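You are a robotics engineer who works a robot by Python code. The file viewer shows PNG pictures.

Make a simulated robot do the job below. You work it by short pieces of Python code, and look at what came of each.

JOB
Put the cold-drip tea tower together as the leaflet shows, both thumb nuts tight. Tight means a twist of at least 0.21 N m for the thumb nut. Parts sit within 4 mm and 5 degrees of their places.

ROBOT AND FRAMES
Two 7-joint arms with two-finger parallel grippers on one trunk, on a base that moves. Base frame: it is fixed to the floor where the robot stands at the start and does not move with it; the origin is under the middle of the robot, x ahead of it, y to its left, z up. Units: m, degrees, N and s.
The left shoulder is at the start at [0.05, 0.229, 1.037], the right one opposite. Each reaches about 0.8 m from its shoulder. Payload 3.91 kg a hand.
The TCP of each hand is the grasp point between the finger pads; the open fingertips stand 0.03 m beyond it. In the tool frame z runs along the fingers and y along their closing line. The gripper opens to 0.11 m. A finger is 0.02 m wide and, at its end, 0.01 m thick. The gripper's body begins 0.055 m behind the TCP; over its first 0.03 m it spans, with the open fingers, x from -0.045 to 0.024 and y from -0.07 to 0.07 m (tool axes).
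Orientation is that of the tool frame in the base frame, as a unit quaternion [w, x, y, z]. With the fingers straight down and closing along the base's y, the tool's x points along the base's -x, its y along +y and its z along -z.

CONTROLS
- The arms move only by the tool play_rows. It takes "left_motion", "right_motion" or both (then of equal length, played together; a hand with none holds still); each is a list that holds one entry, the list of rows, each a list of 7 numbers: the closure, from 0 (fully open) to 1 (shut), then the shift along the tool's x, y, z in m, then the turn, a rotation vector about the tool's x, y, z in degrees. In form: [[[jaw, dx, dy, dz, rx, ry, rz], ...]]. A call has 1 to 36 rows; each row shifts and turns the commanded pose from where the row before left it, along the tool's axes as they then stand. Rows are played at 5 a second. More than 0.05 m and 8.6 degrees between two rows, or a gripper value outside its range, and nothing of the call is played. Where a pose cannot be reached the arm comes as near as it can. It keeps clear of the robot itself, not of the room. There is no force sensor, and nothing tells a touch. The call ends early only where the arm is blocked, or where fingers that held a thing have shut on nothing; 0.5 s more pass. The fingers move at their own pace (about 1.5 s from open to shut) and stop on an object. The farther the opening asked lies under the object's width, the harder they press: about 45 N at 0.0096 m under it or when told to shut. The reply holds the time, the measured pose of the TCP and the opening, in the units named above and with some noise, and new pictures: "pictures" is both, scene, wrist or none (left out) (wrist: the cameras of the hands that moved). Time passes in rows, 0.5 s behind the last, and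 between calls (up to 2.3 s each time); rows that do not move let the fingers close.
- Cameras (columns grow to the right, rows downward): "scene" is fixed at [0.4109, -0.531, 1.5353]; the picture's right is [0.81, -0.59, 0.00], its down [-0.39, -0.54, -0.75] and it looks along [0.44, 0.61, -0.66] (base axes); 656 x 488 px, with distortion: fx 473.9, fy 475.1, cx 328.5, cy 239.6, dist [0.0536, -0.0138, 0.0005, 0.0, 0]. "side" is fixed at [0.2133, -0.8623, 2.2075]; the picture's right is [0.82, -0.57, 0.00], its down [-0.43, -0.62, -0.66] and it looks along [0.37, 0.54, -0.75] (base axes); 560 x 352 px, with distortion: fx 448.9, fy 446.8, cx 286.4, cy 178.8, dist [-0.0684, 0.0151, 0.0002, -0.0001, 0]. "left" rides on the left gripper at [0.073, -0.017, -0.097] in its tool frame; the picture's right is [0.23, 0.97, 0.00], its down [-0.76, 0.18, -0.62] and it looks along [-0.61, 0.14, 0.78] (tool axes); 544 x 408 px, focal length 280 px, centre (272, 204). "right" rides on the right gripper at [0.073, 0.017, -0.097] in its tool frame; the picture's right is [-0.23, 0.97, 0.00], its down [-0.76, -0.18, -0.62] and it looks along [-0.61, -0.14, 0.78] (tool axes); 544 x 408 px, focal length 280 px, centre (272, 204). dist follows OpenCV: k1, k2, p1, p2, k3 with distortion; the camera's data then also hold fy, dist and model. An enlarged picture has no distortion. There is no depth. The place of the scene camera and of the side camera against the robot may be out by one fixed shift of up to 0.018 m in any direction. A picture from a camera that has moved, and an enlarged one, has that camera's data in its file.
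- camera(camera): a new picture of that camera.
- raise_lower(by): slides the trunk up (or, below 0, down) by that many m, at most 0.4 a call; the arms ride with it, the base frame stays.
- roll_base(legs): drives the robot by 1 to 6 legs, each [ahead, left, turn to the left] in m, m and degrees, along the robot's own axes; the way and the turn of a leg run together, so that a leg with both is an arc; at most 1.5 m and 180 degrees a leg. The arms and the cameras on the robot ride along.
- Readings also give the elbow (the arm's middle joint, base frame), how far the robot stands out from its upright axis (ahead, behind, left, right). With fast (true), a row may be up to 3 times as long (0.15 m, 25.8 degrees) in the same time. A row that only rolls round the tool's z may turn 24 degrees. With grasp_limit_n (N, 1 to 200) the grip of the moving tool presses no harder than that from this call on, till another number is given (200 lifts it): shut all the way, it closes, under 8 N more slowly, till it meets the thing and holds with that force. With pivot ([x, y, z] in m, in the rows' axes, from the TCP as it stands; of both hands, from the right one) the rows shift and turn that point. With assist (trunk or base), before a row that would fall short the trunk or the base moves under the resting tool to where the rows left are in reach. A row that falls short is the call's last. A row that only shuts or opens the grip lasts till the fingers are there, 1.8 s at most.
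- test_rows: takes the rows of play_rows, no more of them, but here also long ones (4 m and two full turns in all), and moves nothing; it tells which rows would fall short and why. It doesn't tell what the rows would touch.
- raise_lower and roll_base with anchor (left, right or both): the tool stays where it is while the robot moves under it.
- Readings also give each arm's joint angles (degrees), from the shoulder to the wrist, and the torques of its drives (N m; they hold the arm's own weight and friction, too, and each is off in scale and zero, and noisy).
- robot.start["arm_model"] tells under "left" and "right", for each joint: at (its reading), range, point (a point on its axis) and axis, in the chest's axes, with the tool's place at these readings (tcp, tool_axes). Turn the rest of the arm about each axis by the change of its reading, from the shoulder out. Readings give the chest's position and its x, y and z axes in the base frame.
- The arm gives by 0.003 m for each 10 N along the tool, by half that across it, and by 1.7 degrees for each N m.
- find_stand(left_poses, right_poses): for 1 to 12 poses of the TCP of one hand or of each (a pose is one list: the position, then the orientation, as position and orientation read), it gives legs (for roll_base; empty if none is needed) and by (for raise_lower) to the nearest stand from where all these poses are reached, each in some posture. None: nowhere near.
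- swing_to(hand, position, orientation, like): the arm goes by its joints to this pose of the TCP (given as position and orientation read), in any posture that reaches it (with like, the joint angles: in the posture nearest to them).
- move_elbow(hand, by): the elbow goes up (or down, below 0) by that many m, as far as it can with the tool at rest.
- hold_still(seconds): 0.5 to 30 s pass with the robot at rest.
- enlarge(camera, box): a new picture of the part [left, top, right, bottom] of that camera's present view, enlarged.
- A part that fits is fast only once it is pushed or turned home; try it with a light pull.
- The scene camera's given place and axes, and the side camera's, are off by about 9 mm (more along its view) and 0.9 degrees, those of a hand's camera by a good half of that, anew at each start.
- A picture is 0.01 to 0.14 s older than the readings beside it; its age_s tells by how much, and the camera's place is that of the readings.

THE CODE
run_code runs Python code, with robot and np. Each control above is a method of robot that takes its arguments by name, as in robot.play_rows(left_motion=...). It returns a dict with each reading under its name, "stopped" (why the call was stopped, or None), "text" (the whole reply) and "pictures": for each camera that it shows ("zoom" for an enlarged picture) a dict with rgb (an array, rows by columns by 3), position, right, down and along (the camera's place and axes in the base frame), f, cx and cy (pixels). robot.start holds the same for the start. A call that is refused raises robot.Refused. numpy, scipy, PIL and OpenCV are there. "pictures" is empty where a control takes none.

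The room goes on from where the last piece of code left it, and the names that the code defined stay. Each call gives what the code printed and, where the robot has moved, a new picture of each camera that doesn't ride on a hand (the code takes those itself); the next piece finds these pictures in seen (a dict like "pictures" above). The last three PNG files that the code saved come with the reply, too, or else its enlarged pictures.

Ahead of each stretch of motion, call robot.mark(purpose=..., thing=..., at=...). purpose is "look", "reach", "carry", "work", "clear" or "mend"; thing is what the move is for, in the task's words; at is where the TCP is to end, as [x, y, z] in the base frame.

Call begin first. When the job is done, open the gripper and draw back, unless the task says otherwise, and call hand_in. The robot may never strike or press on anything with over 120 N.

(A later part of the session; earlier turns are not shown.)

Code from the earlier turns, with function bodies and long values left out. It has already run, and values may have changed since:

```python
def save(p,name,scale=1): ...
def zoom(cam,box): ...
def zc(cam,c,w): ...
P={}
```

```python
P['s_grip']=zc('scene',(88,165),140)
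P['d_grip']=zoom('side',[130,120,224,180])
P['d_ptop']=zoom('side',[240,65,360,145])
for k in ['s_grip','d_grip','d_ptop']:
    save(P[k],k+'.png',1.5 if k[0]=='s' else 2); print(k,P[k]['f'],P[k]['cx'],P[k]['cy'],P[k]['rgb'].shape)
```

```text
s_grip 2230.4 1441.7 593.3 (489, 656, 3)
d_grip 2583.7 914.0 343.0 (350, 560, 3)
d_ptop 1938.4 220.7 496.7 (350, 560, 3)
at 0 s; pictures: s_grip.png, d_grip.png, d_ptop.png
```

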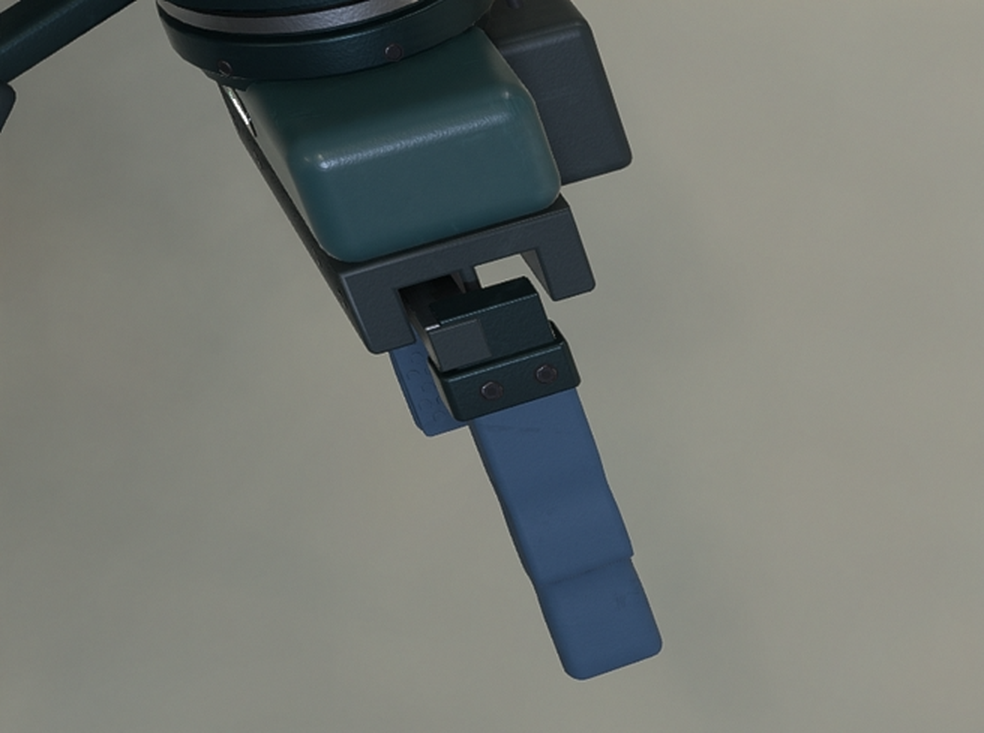

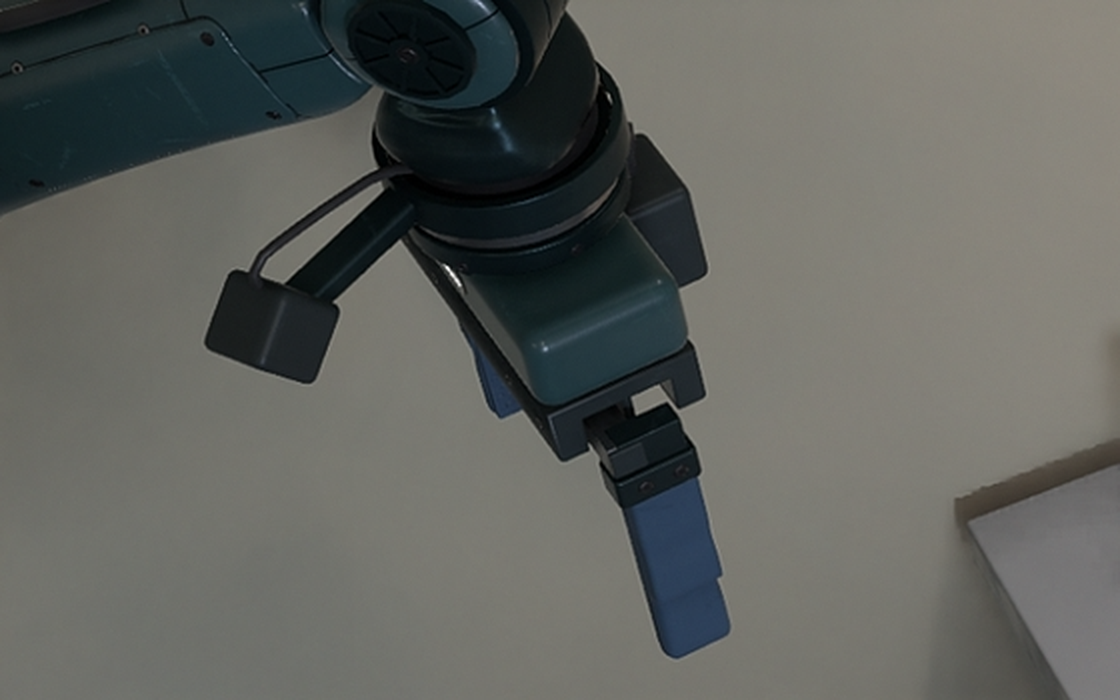

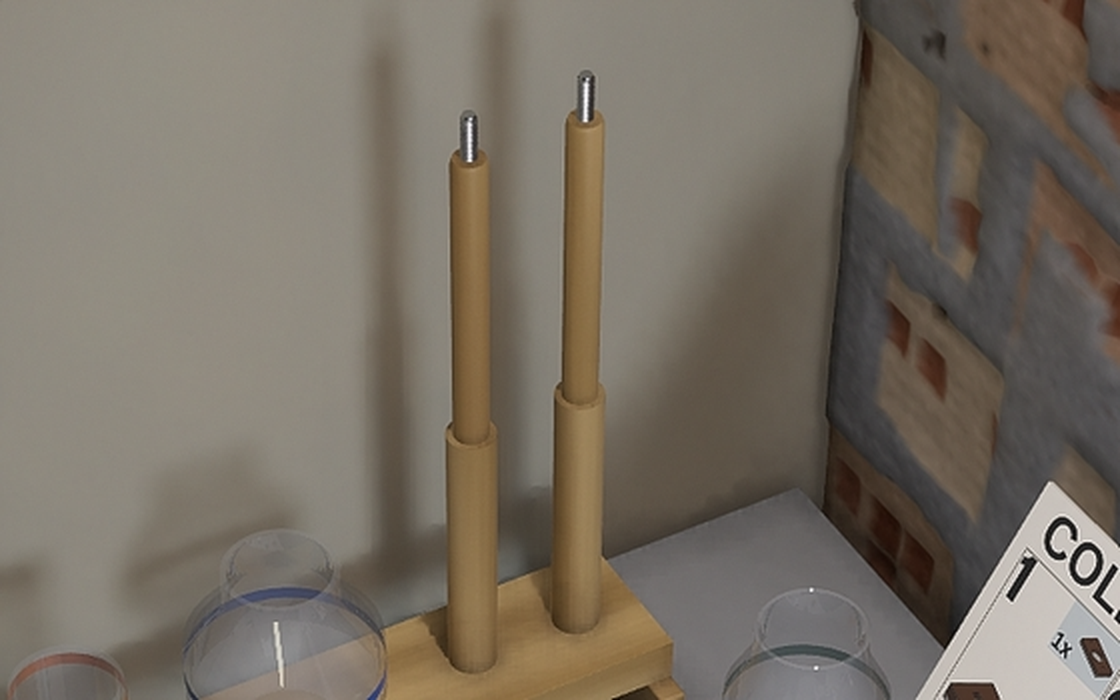

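```python
from scipy.spatial.transform import Rotation as Rot
from scipy.optimize import least_squares
np.set_printoptions(precision=4,suppress=True,linewidth=160)
CAM={'s':'scene','d':'side','l':'left','r':'right'}
CAL={c:np.zeros(6) for c in CAM.values()}
def pose(k,cal=None):
    p=P[k]; cal=(cal or CAL)[CAM[k[0]]]
    if '_R' not in p:
        R=np.array([p['right'],p['down'],p['along']]).T
        u,s,vt=np.linalg.svd(R); p['_R']=u@vt
    R=p['_R']
    return np.array(p['position'])+R@cal[:3], R@Rot.from_rotvec(cal[3:6]).as_matrix()
def proj(k,X,cal=None):
    p=P[k]; c,R=pose(k,cal); q=(np.asarray(X)-c)@R
    return np.stack([p['cx']+p['f']*q[...,0]/q[...,2],p['cy']+p['f']*q[...,1]/q[...,2]],-1)
def ray(k,uv,s=1,cal=None):
    p=P[k]; c,R=pose(k,cal); d=R@np.array([(uv[0]/s-p['cx'])/p['f'],(uv[1]/s-p['cy'])/p['f'],1]); return c,d/np.linalg.norm(d)
def onz(k,uv,z,s=1):
    c,d=ray(k,uv,s); return c+d*(z-c[2])/d[2]
def tri(obs,cal=None):
    A=np.zeros((3,3));b=np.zeros(3)
    for k,uv,s in obs:
        c,d=ray(k,uv,s,cal); M=np.eye(3)-np.outer(d,d);A+=M;b+=M@c
    return np.linalg.solve(A,b)
OBS={}
def add(k,s,**kw):
    for n,uv in kw.items(): OBS.setdefault(n,[]).append((k,uv,s))
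add('s_base',1.5,bA=(131,165),bB=(485,24),bC=(861,489),bD=(471,684),h1A=(318,141),h1B=(365,122),h1C=(388,154),h1D=(339,174),h2A=(575,503),h2B=(629,478),h2C=(658,520),h2D=(605,545))
add('d_base',2,bA=(169,283),bB=(410,176),bC=(654,518),bD=(402,641),h1A=(296,266),h1B=(328,252),h1C=(344,275),h1D=(311,290),h2A=(470,524),h2B=(503,508),h2C=(522,536),h2D=(488,551))
add('l_0',2,bD=(46,210),bA=(537,340),bB=(503,516),bC=(84,418),h1D=(450,407),h1A=(481,415),h1B=(478,437),h1C=(446,430),h2D=(109,321),h2A=(145,330),h2B=(149,357),h2C=(114,348))
add('s_plates',1.5,mA=(82,146),mB=(258,96),mC=(597,596),mD=(401,666),tA=(353,68),tB=(518,21),tC=(886,495),tD=(703,559),m1=(200.5,168),m2=(460.5,569),t1=(469.5,88),t2=(752.5,468))
add('d_base',2,mA=(487,140),mB=(597,107),mC=(780,436),mD=(666,477),tA=(657,87),tB=(763,54),tC=(956,375),tD=(845,415),m1=(560,155.5),m2=(702,417),t1=(728.5,101.5),t2=(879,357.5))
add('l_0',2,mA=(507,560),m1=(460.5,578.5),n1=(659,436),n2=(684,518),tabc=(1044,398),rD=(799,500),rA=(931,533),filb=(607.5,580))
add('s_rack',1.5,n2=(468,591),n1=(354,696),rD=(202,491),rA=(123,374),filb=(724,597),filt=(718.5,391))
add('d_rack',2,n2=(336,518),n1=(253,607),rD=(135,446),rA=(66,336),filb=(533,514),filt=(529,377),rC=(829,176),rB=(759,87),tabf=(962,14))
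add('s_rack2',1.5,rC=(526,327),rB=(420,231),tabf=(675,194))
add('d_grip',2,tabc=(968,522))
add('s_ptop',1.5,p1t=(387,129),p2t=(608,86))
add('d_ptop',2,p1t=(469.5,114),p2t=(586,74.5))
for n,o in OBS.items():
    if len(o)>1:
        X=tri(o); print(n,X,[np.round(np.linalg.norm(proj(k,X)-np.array(uv)/s)/P[k]['f']*np.linalg.norm(X-pose(k)[0])*1000,1) for k,uv,s in o])
print(proj('s_grip',[[0.4803,0.2292-0.065,1.059],[0.5003,0.2292-0.065,1.059],[0.4803,0.2292+0.055,1.059]])*1.5)
print(proj('d_grip',[[0.4803,0.2292-0.065,1.059],[0.5003,0.2292-0.065,1.059],[0.4803,0.2292+0.055,1.059]])*2)
```

```text
bA [0.6914 0.1477 0.7879] [np.float64(13.0), np.float64(19.2), np.float64(8.4)]
bB [0.8234 0.1371 0.786 ] [np.float64(12.3), np.float64(17.5), np.float64(8.4)]
bC [ 0.8028 -0.0944  0.7861] [np.float64(9.9), np.float64(18.2), np.float64(12.6)]
bD [ 0.6726 -0.083   0.7867] [np.float64(11.7), np.float64(19.3), np.float64(11.4)]
h1A [0.747  0.1213 0.7878] [np.float64(12.6), np.float64(18.3), np.float64(8.1)]
h1B [0.7644 0.1202 0.7869] [np.float64(12.4), np.float64(18.3), np.float64(8.6)]
h1C [0.7624 0.1028 0.788 ] [np.float64(12.2), np.float64(18.4), np.float64(8.8)]
h1D [0.7449 0.1046 0.7881] [np.float64(12.6), np.float64(18.3), np.float64(8.1)]
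h2A [ 0.7317 -0.0494  0.7876] [np.float64(11.5), np.float64(18.9), np.float64(10.7)]
h2B [ 0.7495 -0.0508  0.7871] [np.float64(10.8), np.float64(18.3), np.float64(10.9)]
h2C [ 0.748  -0.068   0.7866] [np.float64(11.0), np.float64(18.5), np.float64(11.0)]
h2D [ 0.7302 -0.0665  0.7874] [np.float64(11.4), np.float64(18.8), np.float64(10.9)]
mA [0.8714 0.1402 0.7775] [np.float64(11.8), np.float64(17.0), np.float64(9.1)]
mB [0.9792 0.1921 0.699 ] [np.float64(11.5), np.float64(11.5)]
mC [1.0072 0.043  0.5555] [np.float64(3.5), np.float64(3.4)]
mD [0.9636 0.0895 0.5002] [np.float64(7.1), np.float64(7.0)]
tA [1.02   0.1924 0.6893] [np.float64(10.5), np.float64(10.5)]
tB [1.0869 0.1842 0.6818] [np.float64(8.9), np.float64(8.9)]
tC [ 1.0769 -0.0146  0.6175] [np.float64(0.5), np.float64(0.5)]
tD [1.0317 0.0197 0.581 ] [np.float64(2.7), np.float64(2.6)]
m1 [0.8954 0.1112 0.7777] [np.float64(11.7), np.float64(16.8), np.float64(9.0)]
m2 [0.9825 0.0835 0.5473] [np.float64(6.1), np.float64(6.0)]
t1 [1.0546 0.1715 0.6758] [np.float64(9.0), np.float64(9.0)]
t2 [1.0565 0.0253 0.6065] [np.float64(2.7), np.float64(2.6)]
n1 [0.7505 0.2202 0.7747] [np.float64(8.6), np.float64(13.1), np.float64(18.8)]
n2 [0.8127 0.2461 0.773 ] [np.float64(8.2), np.float64(13.1), np.float64(17.7)]
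tabc [0.7096 0.4618 0.7143] [np.float64(8.7), np.float64(8.5)]
rD [0.7398 0.3008 0.8201] [np.float64(6.9), np.float64(14.1), np.float64(18.1)]
rA [0.7483 0.3809 0.8191] [np.float64(7.3), np.float64(14.9), np.float64(18.7)]
filb [0.8984 0.2059 0.7559] [np.float64(8.4), np.float64(12.5), np.float64(17.1)]
filt [0.9182 0.2348 0.8259] [np.float64(12.7), np.float64(12.6)]
rC [1.1562 0.312  0.7688] [np.float64(10.3), np.float64(10.3)]
rB [1.1612 0.3816 0.7737] [np.float64(11.3), np.float64(11.4)]
tabf [1.3457 0.4369 0.6924] [np.float64(10.5), np.float64(10.6)]
p1t [1.0253 0.3157 1.16  ] [np.float64(10.0), np.float64(9.5)]
p2t [1.0892 0.3138 1.157 ] [np.float64(9.0), np.float64(8.6)]
[[622.7084 702.3002]
 [709.9156 670.7888]
 [474.5178 462.3188]]
[[603.6673 688.1576]
 [665.3652 659.2876]
 [432.6596 444.7545]]
at 0 s; pictures: none, as the robot has not moved
```

```python
P['l_f1']=zoom('left',[40,110,220,245])
P['l_f2']=zoom('left',[340,160,520,295])
P['r_0']=zoom('right',[200,150,440,280])
for k in ['l_f1','l_f2','r_0']:
    save(P[k],k+'.png',2); print(k,P[k]['f'],P[k]['cx'],P[k]['cy'],P[k]['position'],P[k]['along'])
T=np.array([0.4903,0.2292,1.089])
for k,sg in [('l_f1',-1),('l_f2',1)]:
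    print(proj(k,[T+[dx,sg*0.055,-0.03] for dx in(-0.01,0.01)])*2)
```

```text
l_f1 845.4 701.2 284.1 [0.4175 0.211  1.1857] [ 0.6077  0.1421 -0.7813]
l_f2 845.4 -205.5 133.0 [0.4175 0.211  1.1857] [ 0.6077  0.1421 -0.7813]
r_0 634.0 163.2 179.1 [ 0.2632 -0.0884  1.1873] [ 0.6072 -0.1406 -0.782 ]
[[759.1293  84.1675]
 [760.2346 303.6398]]
[[241.5259  55.5516]
 [143.9105 232.7217]]
at 0 s; pictures: l_f1.png, l_f2.png, r_0.png
```

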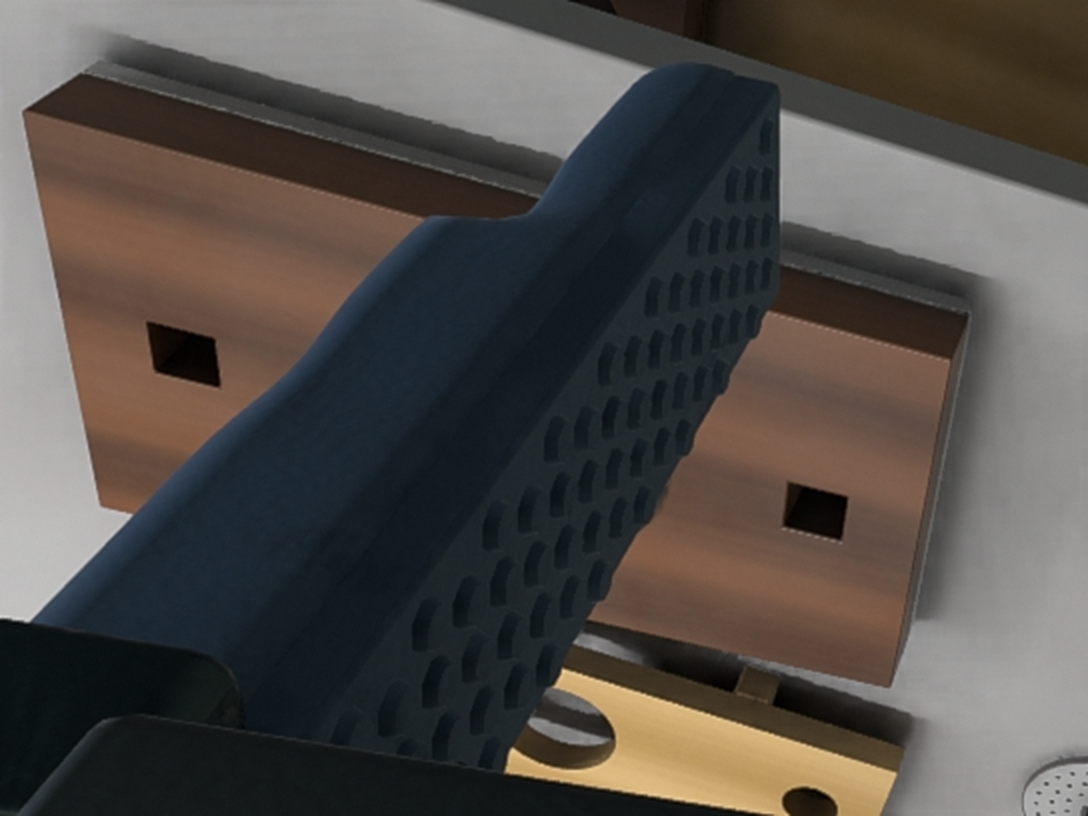

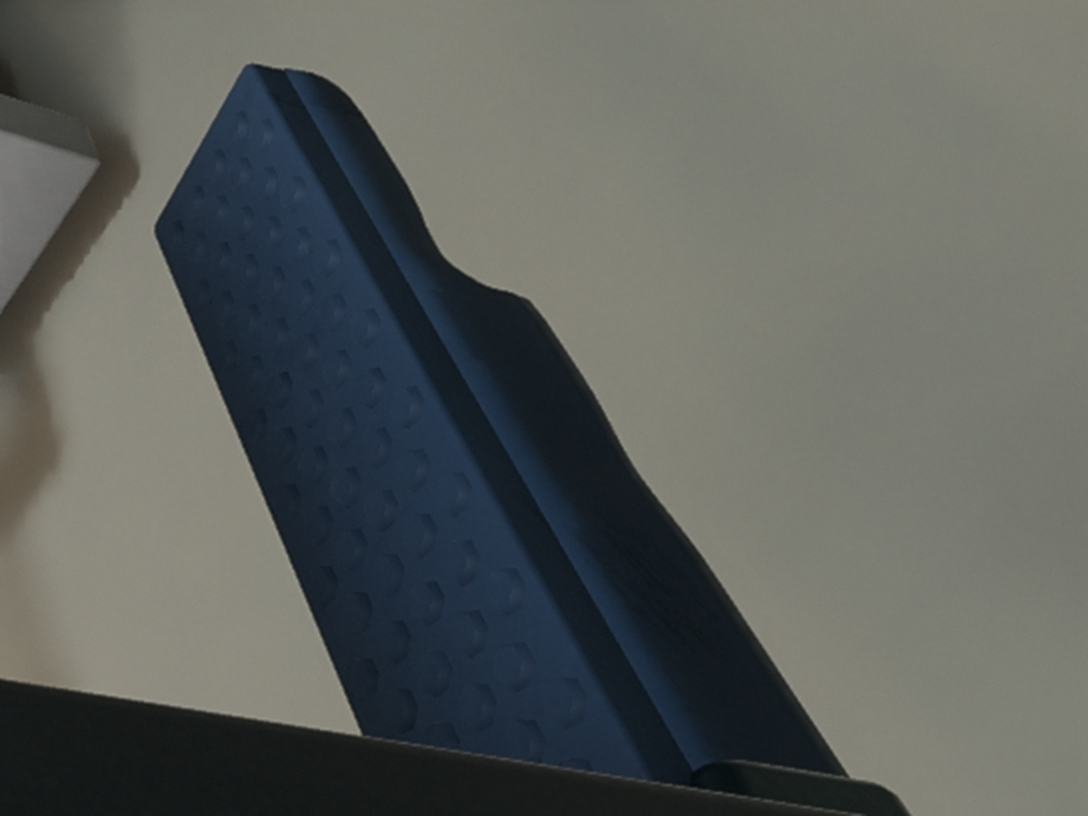

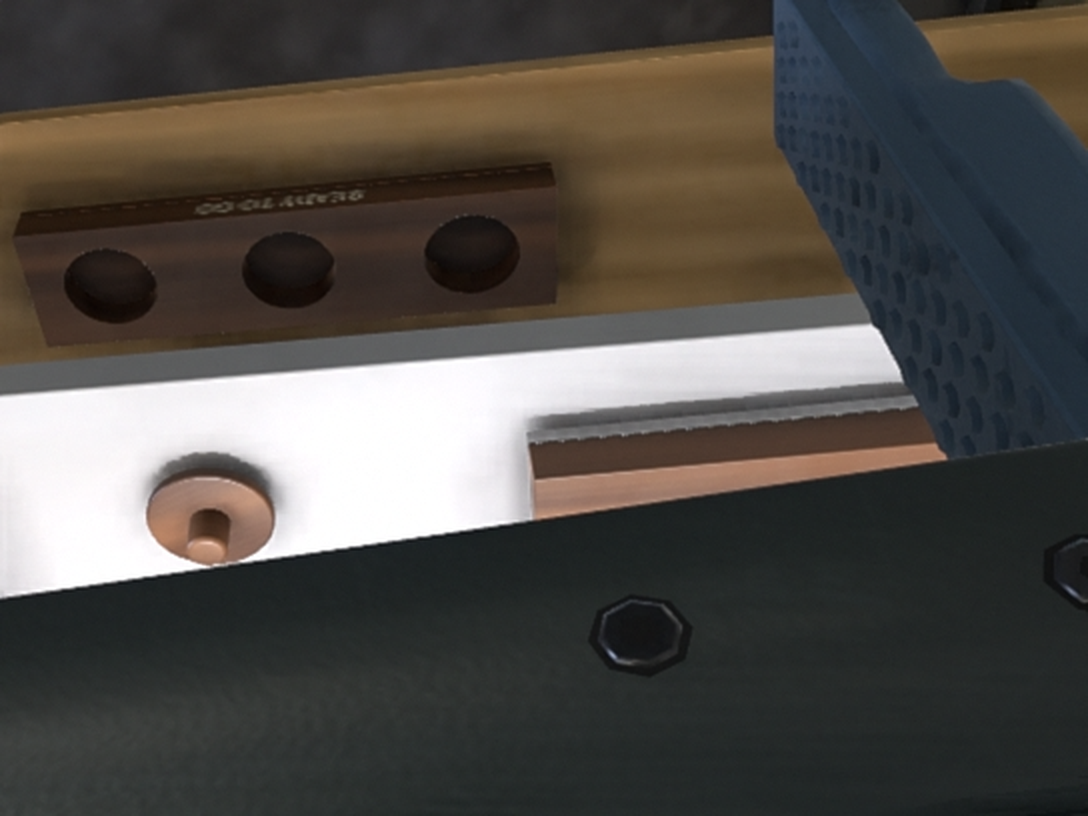

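```python
add('l_f1',2,bD=(24,110),bA=(951,360),bB=(891,687),bC=(100,506),h1D=(787,481),h1A=(848,497),h1B=(842,542),h1C=(782,527),h2D=(146,321),h2A=(215,338),h2B=(221,388),h2C=(154,372),mA=(897,772),m1=(810,804))
add('l_f2',2,tabc=(101,162))
add('r_0',2,bD=(534,479),lidt=(206,549))
add('s_fun',1.5,lidt=(313,485))
KNOWN=[] # (pic, uv, s, X, sigma_m)
for k,sg,uvs in [('l_f1',-1,[(778,85),(780,297)]),('l_f2',1,[(248,62),(154,230)])]:
    for dx,uv in zip((-0.0097,0.0097),uvs): KNOWN.append((k,uv,2,T+[dx,sg*0.055,-0.03],0.0005))
KNOWN+= [('s_grip',(618,672),1.5,T+[0,-0.063,-0.029],0.0015),('s_grip',(425,438),1.5,T+[-0.01,0.055,-0.03],0.001),
 ('d_grip',(702,649),2,T+[0,-0.063,-0.029],0.0015),('d_grip',(496,420),2,T+[-0.01,0.055,-0.03],0.001)]
LEVEL=[['bA','bB','bC','bD','h1A','h1B','h1C','h1D','h2A','h2B','h2C','h2D'],['mA','mB','mC','mD','m1','m2'],['tA','tB','tC','tD','t1','t2'],['n1','n2'],['rA','rB','rC','rD'],['tabc','tabf'],['p1t','p2t']]
L={}
def BA(verbose=True):
    names=[n for n,o in OBS.items() if len(o)>1]
    cams=list(CAL)
    x0=np.concatenate([CAL[c] for c in cams]+[L.get(n,tri(OBS[n])) for n in names])
    def un(x): return {c:x[6*i:6*i+6] for i,c in enumerate(cams)},{n:x[24+3*i:27+3*i] for i,n in enumerate(names)}
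    def res(x):
        cal,X=un(x); r=[]
        ps={}
        def pj(k,Xw):
            if k not in ps: ps[k]=pose(k,cal)
            c,R=ps[k];q=(Xw-c)@R;p=P[k];return np.array([p['cx']+p['f']*q[0]/q[2],p['cy']+p['f']*q[1]/q[2]]),q[2]
        for n in names:
            for k,uv,s in OBS[n]:
                u,z=pj(k,X[n]); sig=np.hypot(0.7,(0.0003/z+0.0005)*P[k]['f'] if k[0] in 'lr' else 0); r+=list((u-np.array(uv)/s)/sig)
        for k,uv,s,Xk,sg in KNOWN:
            u,z=pj(k,Xk); r+=list((u-np.array(uv)/s)*z/P[k]['f']/sg)
        for g in LEVEL:
            zs=np.array([X[n][2] for n in g if n in X]); r+=list((zs-zs.mean())/0.0002)
        for c in cams:
            r+=list(cal[c][:3]/(0.01 if c[0]=='s' else 0.004))+list(cal[c][3:]/np.radians(0.8 if c[0]=='s' else 0.45))
        return np.array(r)
    s=least_squares(res,x0,loss='soft_l1',f_scale=2,x_scale=0.001)
    cal,X=un(s.x); CAL.update(cal); L.update(X)
    cov=np.linalg.inv(s.jac.T@s.jac); sd=np.sqrt(np.diag(cov))
    print('rms',np.sqrt(np.mean(s.fun**2)))
    for i,c in enumerate(cams): print(c,CAL[c][:3]*1000,np.degrees(CAL[c][3:]),'sd',sd[6*i:6*i+3]*1000,np.degrees(sd[6*i+3:6*i+6]))
    if verbose:
      for i,n in enumerate(names): print(n,X[n],np.round(sd[24+3*i:27+3*i]*1000,1),[float(np.round(np.linalg.norm(proj(k,X[n])-np.array(uv)/s_),1)) for k,uv,s_ in OBS[n]])
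BA()
```

```text
rms 0.4278331424009539
scene [-5.518   2.665  19.6553] [ 0.0688  0.4511 -0.1127] sd [3.3919 2.3411 4.371 ] [0.1392 0.1932 0.179 ]
side [-4.4715 -1.2795 -1.8213] [-0.4599 -0.5402  0.5988] sd [5.8102 4.6336 8.3997] [0.1636 0.2001 0.1882]
left [-0.5572 -0.4066 -1.2403] [-0.256  -0.1771 -0.2876] sd [0.6718 0.5545 0.6212] [0.1769 0.221  0.1618]
right [2.2619 2.5649 0.128 ] [-0.3473  0.2978 -0.1184] sd [3.3276 3.3221 3.7497] [0.3443 0.3458 0.3741]
bA [0.6833 0.1447 0.7924] [1.7 1.3 2.3] [0.1, 0.4, 1.1, 0.7]
bB [0.8116 0.1332 0.7924] [2.4 1.6 2.3] [0.6, 0.3, 0.3, 1.3]
bC [ 0.7919 -0.0944  0.7925] [2.6 2.1 2.3] [0.4, 0.2, 1.1, 0.4]
bD [ 0.664  -0.0831  0.7924] [1.9 1.9 2.3] [0.3, 0.2, 0.9, 0.5, 0.1]
h1A [0.7375 0.1186 0.7925] [2.  1.4 2.3] [0.2, 0.2, 0.1, 0.3]
h1B [0.7544 0.1171 0.7924] [2.1 1.5 2.3] [0.1, 0.4, 0.6, 0.9]
h1C [0.7528 0.1003 0.7925] [2.1 1.5 2.3] [0.3, 0.4, 0.4, 0.9]
h1D [0.7354 0.102  0.7925] [2.  1.5 2.3] [0.4, 0.3, 0.4, 1.3]
h2A [ 0.7222 -0.0497  0.7925] [2.1 1.8 2.3] [0.4, 0.5, 0.5, 0.9]
h2B [ 0.7398 -0.0514  0.7925] [2.2 1.9 2.3] [0.3, 0.4, 0.4, 0.3]
h2C [ 0.738  -0.0685  0.7924] [2.3 1.9 2.3] [0.2, 0.1, 0.3, 0.5]
h2D [ 0.7207 -0.0667  0.7925] [2.2 1.9 2.3] [0.4, 0.6, 0.3, 1.0]
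mA [0.8588 0.136  0.7842] [2.7 1.8 2.6] [0.2, 0.2, 0.3, 0.0]
mB [0.9151 0.1228 0.7842] [3.1 2.  2.6] [0.2, 0.5]
mC [ 0.869  -0.0867  0.7842] [3.  2.2 2.6] [0.2, 0.4]
mD [ 0.8125 -0.0746  0.7842] [2.7 2.1 2.6] [0.2, 0.5]
tA [0.9459 0.1151 0.7852] [3.4 2.6 3.1] [0.1, 0.1]
tB [1.0014 0.1022 0.7852] [3.8 2.7 3.1] [0.0, 0.1]
tC [ 0.9554 -0.1067  0.7852] [3.7 2.8 3.1] [0.1, 0.2]
tD [ 0.8998 -0.0944  0.7852] [3.3 2.6 3.1] [0.2, 0.5]
m1 [0.8821 0.1074 0.7842] [2.9 1.9 2.6] [0.1, 0.1, 0.3, 0.2]
m2 [ 0.8458 -0.0582  0.7842] [2.8 2.1 2.6] [0.3, 0.6]
t1 [0.9691 0.087  0.7852] [3.6 2.7 3.1] [0.1, 0.3]
t2 [ 0.9327 -0.0782  0.7852] [3.5 2.7 3.1] [0.0, 0.1]
n1 [0.7415 0.2163 0.7795] [2.1 1.6 2.6] [1.3, 0.5, 0.3]
n2 [0.8016 0.2405 0.7795] [2.4 1.8 2.6] [1.0, 0.7, 0.9]
tabc [0.6761 0.4316 0.7579] [2.3 3.  3.8] [0.6, 0.4, 0.7]
rD [0.7312 0.2967 0.8227] [2.  1.9 2.5] [0.5, 0.3, 0.1]
rA [0.7393 0.3747 0.8227] [2.1 2.1 2.5] [0.6, 0.3, 0.8]
filb [0.8851 0.2005 0.7627] [3.  2.1 3. ] [0.2, 0.3, 0.6]
filt [0.8854 0.2004 0.8577] [3.3 3.5 3.6] [0.1, 0.2]
rC [1.0963 0.2544 0.8227] [4.3 2.9 2.5] [0.5, 0.3]
rB [1.1045 0.3235 0.8227] [4.4 3.1 2.5] [0.8, 0.5]
tabf [1.2666 0.3635 0.7578] [6.2 4.5 3.8] [0.6, 0.3]
p1t [1.0081 0.3046 1.158 ] [3.3 2.9 1.9] [0.2, 0.4]
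p2t [1.0671 0.2974 1.158 ] [3.7 3.1 1.9] [0.1, 0.2]
lidt [ 0.6796 -0.2361  0.7882] [2.5 2.6 3.3] [0.3, 0.0]
at 0 s; pictures: none, as the robot has not moved
```

```python
P['d_floor']=zoom('side',[0,150,320,352])
P['s_floor']=zoom('scene',[40,260,340,488])
P['s_all']=zoom('scene',[160,20,656,400])
save(P['d_floor'],'a.png',2);save(P['s_floor'],'b.png',1.5);save(P['s_all'],'c.png',1.5)
```

```text
at 0 s; pictures: a.png, b.png, c.png
```

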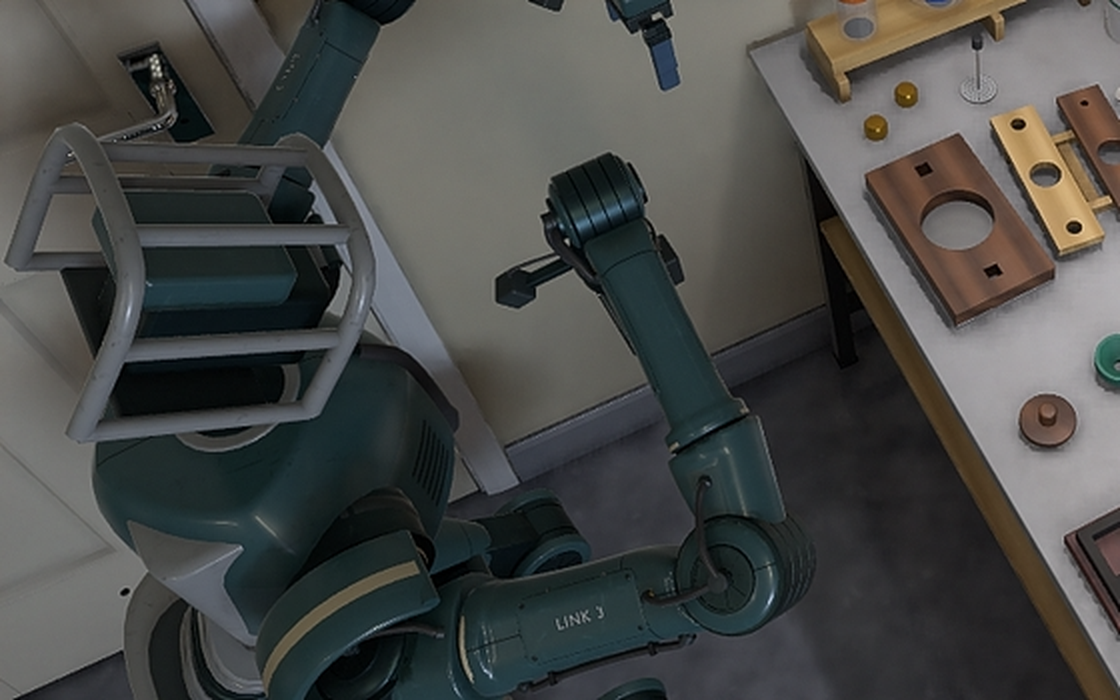

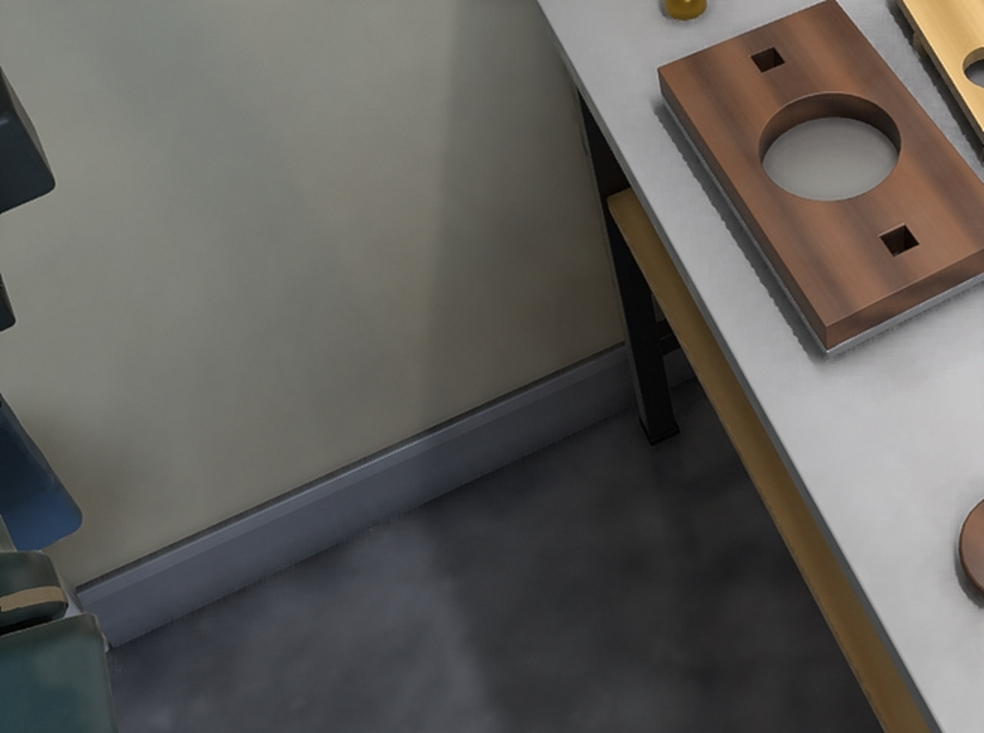

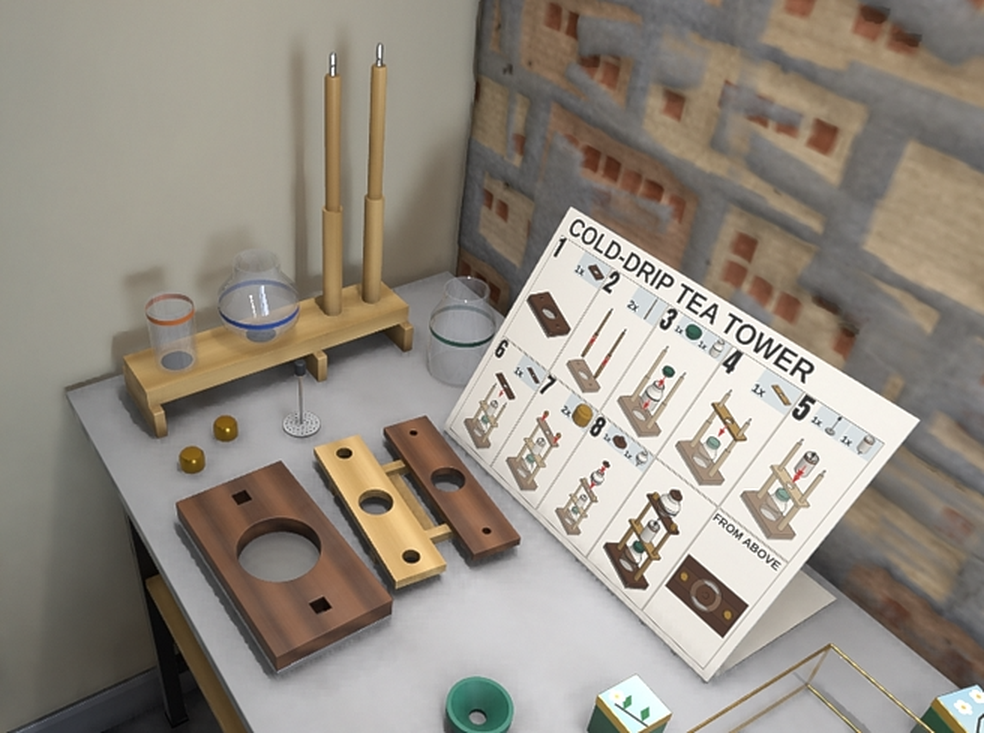

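```python
print('wall',onz('s_floor',(115,650),0,1.5),onz('s_floor',(630,410),0,1.5),'leg',onz('s_floor',(653,444),0,1.5))
print('wheel',onz('d_floor',(590,545),0.08,2),onz('d_floor',(665,690),0.12,2))
ZT=0.758
print('edge',onz('s_floor',(540,0),ZT,1.5),onz('s_floor',(942,730),ZT,1.5))
a=onz('s_all',(446,428),ZT,1.5);b=onz('s_all',(706,683),ZT,1.5);c=onz('s_all',(836,598),ZT,1.5);print('leaf',a,b,c)
for z in (0.95,0.98,1.0,1.02): print(z,onz('s_all',(570,207),z,1.5),onz('s_all',(918,420),z,1.5))
def circ(obs,z=None,xy=None,z0=0.85):
    def res(x):
        r=[]
        zz=x[2] if z is None else z
        for k,s,pts in obs:
            for uv in pts: r.append(np.linalg.norm(onz(k,uv,zz,s)[:2]-x[:2])-x[3])
        if xy is not None: r+=list((x[:2]-xy)*10)
        if z is not None: r.append(x[2]-z)
        return np.array(r)
    k,s,pts=obs[0]; c=np.mean([onz(k,uv,z or z0,s) for uv in pts],0)
    o=least_squares(res,list(c)+[0.02],x_scale=0.001); return o.x,round(float(np.abs(o.fun).max()*1000),2)
def hz(k,uv,s,xy):
    c,d=ray(k,uv,s); t=np.dot(np.array(xy[:2])-c[:2],d[:2])/np.dot(d[:2],d[:2]); X=c+t*d
    n=np.array([d[1],-d[0]]);n/=np.linalg.norm(n)
    return round(float(X[2]),4), round(float((X[:2]-xy[:2])@n),4)
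ZR=0.8227
ch,_=circ([('s_rack',1.5,[(250,388),(304,354),(358,384),(304,418)])],z=ZR);print('chamber hole',ch)
print('ch band low',circ([('s_rack',1.5,[(200,232),(281,269),(362,222),(281,176)])],xy=ch[:2]))
print('ch top',circ([('s_rack',1.5,[(196,200),(280,148),(362,192),(281,240)])],xy=ch[:2]))
bu,_=circ([('s_rack',1.5,[(536,297),(587,325),(637,295),(586,267)])],z=ZR);print('bulb hole',bu)
print('bulb band low',circ([('s_rack',1.5,[(445,208),(582,281),(717,200),(580,129)])],xy=bu[:2]))
print('bulb top',circ([('s_rack',1.5,[(492,50),(572,8),(652,46),(573,90)])],xy=bu[:2]))
ca,_=circ([('s_rack2',1.5,[(596,565),(612,600),(660,628),(730,640),(720,497)])],z=ZT);print('carafe bottom',ca,_)
print('car band low',circ([('s_rack2',1.5,[(608,415),(740,489),(862,425),(740,341)])],xy=ca[:2]))
print('car top',circ([('s_rack2',1.5,[(662,262),(752,213),(842,263),(750,312)])],xy=ca[:2]))
for n,pts in [('p1t',[(193,345),(229,366),(266,345),(210,362),(250,361)]),('p2t',[(345,297),(380,318),(416,298),(360,314),(400,315)])]:
    print(n,circ([('s_rack2',1.5,pts)],z=ZR))
print('post top',hz('s_ptop',(387,234),1.5,L['p1t']),hz('s_ptop',(350,260),1.5,L['p1t']),hz('s_ptop',(425,260),1.5,L['p1t']),'stud',hz('s_ptop',(370,180),1.5,L['p1t']),hz('s_ptop',(405,180),1.5,L['p1t']))
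print('shoulder',hz('d_ptop',(471,433),2,L['p1t']),hz('s_rack2',(192,100),1.5,L['p1t']),hz('s_rack2',(270,100),1.5,L['p1t']))
print('base hole',circ([('s_base',1.5,[(333,330),(480,213),(621,315),(476,433)])],z=0.7925), 'floor',circ([('s_base',1.5,[(342,362),(482,264),(615,345),(400,287),(570,290)])],xy=np.array([0.7377,0.025])))
print('base thick',hz('s_base',(858,541),1.5,L['bC']),hz('s_base',(857,560),1.5,L['bC']))
print('shelf thick',hz('s_plates',(400,695),1.5,L['mD']),'top',hz('s_plates',(700,588),1.5,L['tD']))
print('m hole',circ([('s_plates',1.5,[(425,570),(460,542),(496,569),(461,597)])],z=0.7845),circ([('s_plates',1.5,[(254,358),(323,308),(392,357),(324,408)])],z=0.7845))
print('t hole',circ([('s_plates',1.5,[(735,468),(752,453),(771,468),(753,483)])],z=0.7845),circ([('s_plates',1.5,[(535,266),(600,219),(672,270),(606,317)])],z=0.7845))
print('nut',hz('s_rack',(426,615),1.5,L['n2']),hz('s_rack',(510,615),1.5,L['n2']))
print('filter',hz('s_rack',(699,410),1.5,L['filt']),hz('s_rack',(739,410),1.5,L['filt']),hz('s_rack',(720,428),1.5,L['filt']),hz('s_rack',(660,597),1.5,L['filt']),hz('s_rack',(788,597),1.5,L['filt']))
print('lid',circ([('s_fun',1.5,[(163,528),(305,396),(457,540),(315,678)])],xy=L['lidt'][:2],z0=.77),hz('s_fun',(265,500),1.5,L['lidt']),hz('s_fun',(361,500),1.5,L['lidt']))
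for z in(0.775,0.78,0.785): print('funnel',circ([('s_fun',1.5,[(528,190),(652,81),(801,215),(678,323)])],z=z))
print('funnel hole',circ([('s_fun',1.5,[(621,245),(654,225),(688,255),(635,230),(675,235)])],z=ZT))
```

```text
wall [0.1749 0.486  0.    ] [0.7018 0.4252 0.    ] leg [0.7024 0.3739 0.    ]
wheel [0.2197 0.2854 0.08  ] [0.2164 0.0105 0.12  ]
edge [0.6608 0.2835 0.758 ] [ 0.597  -0.2817  0.758 ]
leaf [1.0279 0.0923 0.758 ] [ 0.9882 -0.3264  0.758 ] [ 1.18  -0.342  0.758]
0.95 [1.2791 0.1651 0.95  ] [ 1.2407 -0.3131  0.95  ]
0.98 [1.2336 0.1292 0.98  ] [ 1.1972 -0.3239  0.98  ]
1.0 [1.2033 0.1052 1.    ] [ 1.1682 -0.331   1.    ]
1.02 [1.173  0.0813 1.02  ] [ 1.1392 -0.3382  1.02  ]
chamber hole [0.7895 0.3294 0.8227 0.0194]
ch band low (array([0.7895, 0.3294, 0.8949, 0.0284]), 0.36)
ch top (array([0.7895, 0.3294, 0.9067, 0.0286]), 0.78)
bulb hole [0.9031 0.3162 0.8227 0.0189]
bulb band low (array([0.9031, 0.3162, 0.865 , 0.0499]), 0.52)
bulb top (array([0.9031, 0.3162, 0.9309, 0.028 ]), 0.86)
carafe bottom [1.1195 0.1762 0.758  0.0401] 0.4
car band low (array([1.1196, 0.1762, 0.8229, 0.0423]), 1.72)
car top (array([1.1196, 0.1762, 0.8824, 0.029 ]), 1.74)
p1t (array([1.0079, 0.3055, 0.8227, 0.0124]), 0.36)
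p2t (array([1.0669, 0.2978, 0.8227, 0.0123]), 0.03)
post top (1.1338, -0.0001) (1.1276, -0.0088) (1.1277, 0.0089) stud (1.1463, -0.004) (1.1464, 0.0041)
shoulder (0.9719, -0.0005) (0.9181, -0.0127) (0.9182, 0.0125)
base hole (array([0.7375, 0.0252, 0.7925, 0.044 ]), 0.04) floor (array([0.7377, 0.025 , 0.7694, 0.0428]), 0.92)
base thick (0.7681, 0.0002) (0.7589, 0.0003)
shelf thick (0.7724, 0.0002) top (0.7735, 0.0003)
m hole (array([ 0.8456, -0.0586,  0.7845,  0.0095]), 0.02) (array([0.8637, 0.0243, 0.7845, 0.0195]), 0.02)
t hole (array([ 0.9334, -0.0778,  0.7845,  0.0052]), 0.29) (array([0.9516, 0.0049, 0.7845, 0.02  ]), 0.15)
nut (0.7708, -0.0157) (0.7667, 0.0143)
filter (0.8496, -0.0069) (0.8491, 0.007) (0.8413, 0.0002) (0.7639, -0.0236) (0.762, 0.0233)
lid (array([ 0.6796, -0.2361,  0.7681,  0.0308]), 0.23) (0.7801, -0.0096) (0.7849, 0.0101)
funnel (array([ 0.7899, -0.2246,  0.775 ,  0.0303]), 0.0)
funnel (array([ 0.7873, -0.2266,  0.78  ,  0.0301]), 0.0)
funnel (array([ 0.7848, -0.2285,  0.785 ,  0.0299]), 0.0)
funnel hole (array([ 0.7867, -0.2273,  0.758 ,  0.0076]), 0.22)
at 0 s; pictures: none, as the robot has not moved
```

```python
def ony(k,uv,y,s=1):
    c,d=ray(k,uv,s); return c+d*(y-c[1])/d[1]
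def onx(k,uv,x,s=1):
    c,d=ray(k,uv,s); return c+d*(x-c[0])/d[0]
print('rail corners',onz('s_grip',(370,353),T[2]+0.055,1.5)-T,onz('s_grip',(596,289),T[2]+0.055,1.5)-T)
print('motor',onx('s_grip',(632,163),T[0]+0.045,1.5)-T,onx('s_grip',(590,22),T[0]+0.045,1.5)-T,onx('d_grip',(708,272),T[0]+0.045,2)-T,onx('d_grip',(648,135),T[0]+0.045,2)-T)
for uv in [(205,345),(313,383),(340,308),(270,368),(232,270)]: print('cam',ony('d_grip',uv,T[1]-0.035,2)-T,ony('d_grip',uv,T[1]-0.01,2)-T)
print(proj('d_grip',pose('l_0')[0])*2)
print('chest',ony('d_floor',(453,450),0,2),ony('d_floor',(440,520),0,2),ony('d_floor',(453,450),0.05,2))
AM=robot.start['arm_model']
def fk(h,q):
    m=AM[h]; R=np.eye(3); t=np.zeros(3); pts=[]
    for i in range(7):
        p=np.array(m['point'][i]); a=np.array(m['axis'][i]);a=a/np.linalg.norm(a)
        pts.append(R@p+t)
        Ri=Rot.from_rotvec(a*np.radians(q[i]-m['at'][i])).as_matrix()
        t=R@(p-Ri@p)+t; R=R@Ri
    return R@np.array(m['tcp'])+t, R@np.array(m['tool_axes']).T, np.array(pts)
print(fk('left',[0,0,0,0,0,0,0]))
def ori(yaw,tilt=0,roll=0):
    return (Rot.from_euler('z',yaw,degrees=True)*Rot.from_euler('y',180-tilt,degrees=True)*Rot.from_euler('z',roll,degrees=True))
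def quat(R): x=R.as_quat(); return [float(x[3]),float(x[0]),float(x[1]),float(x[2])]
def fromq(q): return Rot.from_quat([q[1],q[2],q[3],q[0]])
print(ori(0,45).as_matrix())
lp=[[1.008,.305,.95]+quat(ori(35,55)),[1.067,.298,.95]+quat(ori(25,55)),[1.119,.176,.88]+quat(ori(5,45)),[.73,-.059,.92]+quat(ori(-53,55)),[.7377,.025,.89]+quat(ori(-5,45)),[.745,.11,1.145]+quat(ori(0))]
print(robot.find_stand(left_poses=lp)['text'])
print(robot.find_stand(left_poses=[[1.119,.176,.88]+quat(ori(5,0))])['text'])
print(robot.find_stand(left_poses=[[1.2,.0,.88]+quat(ori(5,0))],right_poses=[[1.1,-0.4,.88]+quat(ori(5,0))])['text'])
P['s_cam']=zoom('scene',[0,10,160,160]); save(P['s_cam'],'a.png',1.5)
P['d_cam']=zoom('side',[125,185,225,260]); save(P['d_cam'],'b.png',2)
```

```text
rail corners [-0.0224 -0.0531  0.055 ] [ 0.023  -0.0549  0.055 ]
motor [ 0.045  -0.012   0.0582] [ 0.045  -0.0175  0.0945] [ 0.045  -0.0144  0.0599] [0.045  0.0098 0.0958]
cam [-0.1005 -0.035   0.1329] [-0.0962 -0.01    0.1094]
cam [-0.0767 -0.035   0.1039] [-0.0718 -0.01    0.0798]
cam [-0.0633 -0.035   0.1252] [-0.0582 -0.01    0.1016]
cam [-0.0863 -0.035   0.1155] [-0.0817 -0.01    0.0917]
cam [-0.0872 -0.035   0.1535] [-0.0826 -0.01    0.1306]
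[304.76   360.7225]
chest [0.148  0.     0.9141] [0.1043 0.     0.8149] [0.1444 0.05   0.8387]
(array([ 0.05  ,  0.2289, -0.8   ]), array([[-1.    , -0.    ,  0.    ],
       [-0.    ,  1.    , -0.0002],
       [-0.    , -0.0002, -1.    ]]), array([[ 0.05  ,  0.1646,  0.    ],
       [ 0.05  ,  0.229 ,  0.    ],
       [ 0.05  ,  0.229 , -0.093 ],
       [ 0.0699,  0.229 , -0.31  ],
       [ 0.0499,  0.229 , -0.406 ],
       [ 0.05  ,  0.2289, -0.61  ],
       [ 0.05  ,  0.2289, -0.665 ]]))
[[-0.7071  0.      0.7071]
 [ 0.      1.      0.    ]
 [-0.7071  0.     -0.7071]]
legs: [[0.3, 0.075, 0.0], [0.0, 0.0, -30.0]]
by: 0.0
legs: None
by: None
legs: None
by: None
at 0 s; pictures: scene, side, a.png, b.png
```

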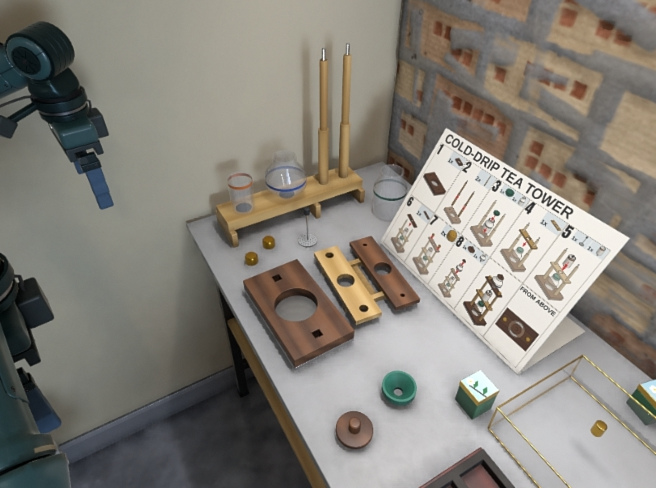

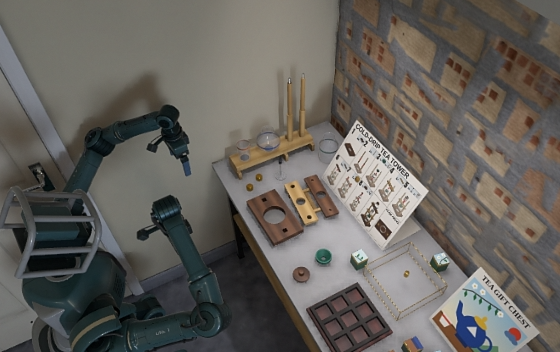

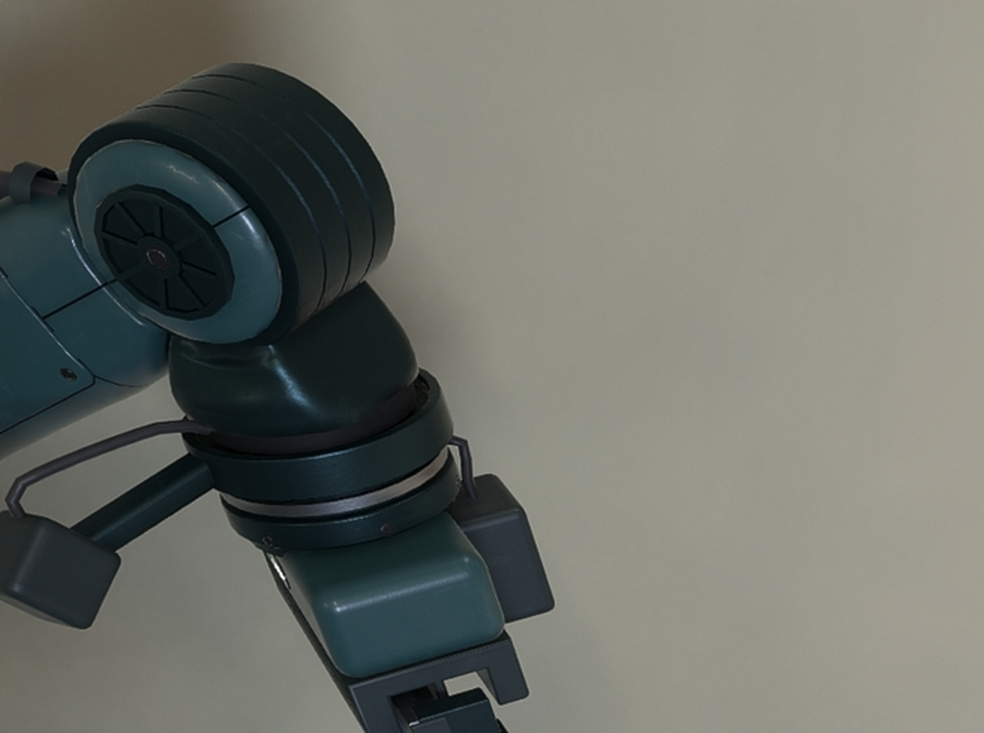

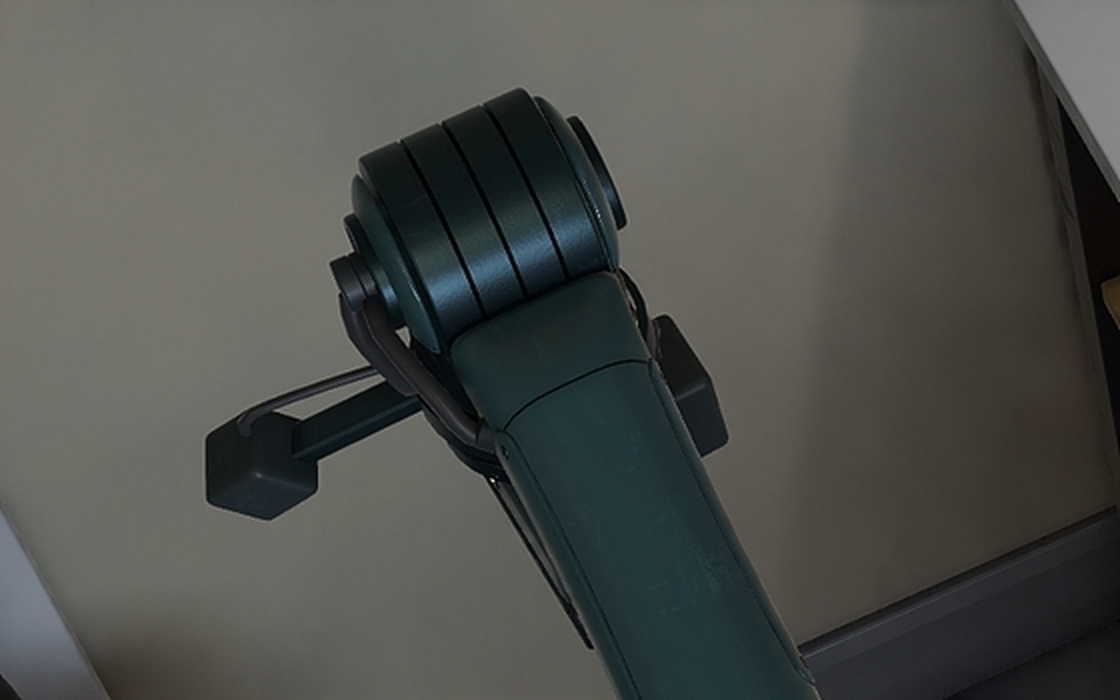

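```python
print('lower shelf',tri([('s_floor',(607,197),1.5),('l_0',(878,188),2)]))
def mkrows(p0,R0,poses,jaw=0):
    rows=[]
    for p,R in poses:
        d=R0.inv().apply(np.array(p)-p0); rv=(R0.inv()*R).as_rotvec(degrees=True)
        rows.append([jaw]+[float(v) for v in d]+[float(v) for v in rv]); p0=np.array(p);R0=R
    return rows
def torob(st,p,R):
    H=Rot.from_euler('z',st[2],degrees=True).inv()
    return H.apply(np.array(p)-[st[0],st[1],st[3]]),H*R
SL=[([.95,.26,.99],ori(35,55)),([1.008,.305,.95],ori(35,55)),([1.008,.305,1.0],ori(35,55)),([.93,.1,1.0],ori(0,55)),([.73,-.059,.96],ori(-53,55)),([.73,-.059,.92],ori(-53,55)),([.69,-.01,.97],ori(-53,55)),
 ([.9,.2,1.05],ori(0,55)),([1.067,.298,.95],ori(20,55)),([1.067,.298,1.0],ori(20,55)),([.745,.11,.96],ori(22,55)),([.745,.11,.92],ori(22,55)),([.70,.09,.96],ori(22,55)),([.72,.15,1.18],ori(22,55)),([1.119,.176,1.0],ori(5,45)),([1.119,.176,.87],ori(5,45)),([.9,.05,1.1],ori(0,45)),([.7377,.025,.88],ori(-5,45))]
SR=[([.787,-.227,.9],ori(20,40)),([.775,-.23,.79],ori(20,40)),([.66,-.05,.95],ori(20,40)),([.725,.02,.91],ori(20,40)),([.66,-.05,.95],ori(20,40)),([.7,-.2,.9],ori(50,40)),([.845,-.06,.79],ori(77.6,45)),([.845,-.06,1.16],ori(80,45)),([.73,-.06,1.16],ori(85,45)),([.73,-.06,.96],ori(85,45)),([.68,-.236,.8],ori(30,0)),([.68,-.1,1.25],ori(30,0)),([.738,.025,1.29],ori(40,0))]
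for st in [(0.37,-0.12,-10,0.2),(0.37,-0.12,-15,0.2),(0.34,-0.1,-15,0.15)]:
  for h,S in (('left',SL),('right',SR)):
    rows=mkrows(np.array(robot.start[h+'_position']),fromq(robot.start[h+'_orientation']),[torob(st,p,R) for p,R in S])
    try: print(st,h,robot.test_rows(**{h+'_motion':[rows]})['text'])
    except robot.Refused as e: print('ref',e)
```

```text
lower shelf [0.7058 0.3691 0.4186]
(0.37, -0.12, -10, 0.2) left left hand would fall short: row 7, 8, 13, 14, 15 (row 7: joint 4 at its end (1 is at the shoulder); short by 0.023 m and 0.0 degrees; another posture of the arm reaches the last pose; with assist the robot looks for a place from which the rows are in reach)
(0.37, -0.12, -10, 0.2) right right hand would fall short: row 2, 3, 13 (row 2: joint 5 at its end (1 is at the shoulder); short by 0.074 m and 0.0 degrees; the last pose is in reach with the trunk moved by 0.1 m; with assist the robot looks for a place from which the rows are in reach)
(0.37, -0.12, -15, 0.2) left left hand would fall short: row 7, 8, 11, 13, 14, 15 (row 7: joint 4 at its end (1 is at the shoulder); short by 0.037 m and 0.0 degrees; another posture of the arm reaches the last pose; with assist the robot looks for a place from which the rows are in reach)
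(0.37, -0.12, -15, 0.2) right right hand would fall short: row 2, 3, 13 (row 2: joint 5 at its end (1 is at the shoulder); short by 0.056 m and 0.0 degrees; no clear posture reaches the last pose from here; it does with the base 0.071 m ahead and 0.071 to the left; it does with the tool turned by [15.0, 3.0, 0.0] degrees about the base axes; with assist the robot looks for a place from which the rows are in reach)
(0.34, -0.1, -15, 0.15) left left hand would fall short: row 7, 8, 11, 13, 14, 15 (row 7: joint 4 at its end (1 is at the shoulder); short by 0.056 m and 0.0 degrees; another posture of the arm reaches the last pose; with assist the robot looks for a place from which the rows are in reach)
(0.34, -0.1, -15, 0.15) right right hand would fall short: row 11, 12, 13 (row 11: joint 3 at its end (1 is at the shoulder); short by 0.149 m and 43.0 degrees; no clear posture reaches the last pose from here; it does with the base 0.071 m ahead and 0.071 to the left; it does with the tool turned by [30.0, 5.0, 0.0] degrees about the base axes; with assist the robot looks for a place from which the rows are in reach)
at 0 s; pictures: scene, side
```

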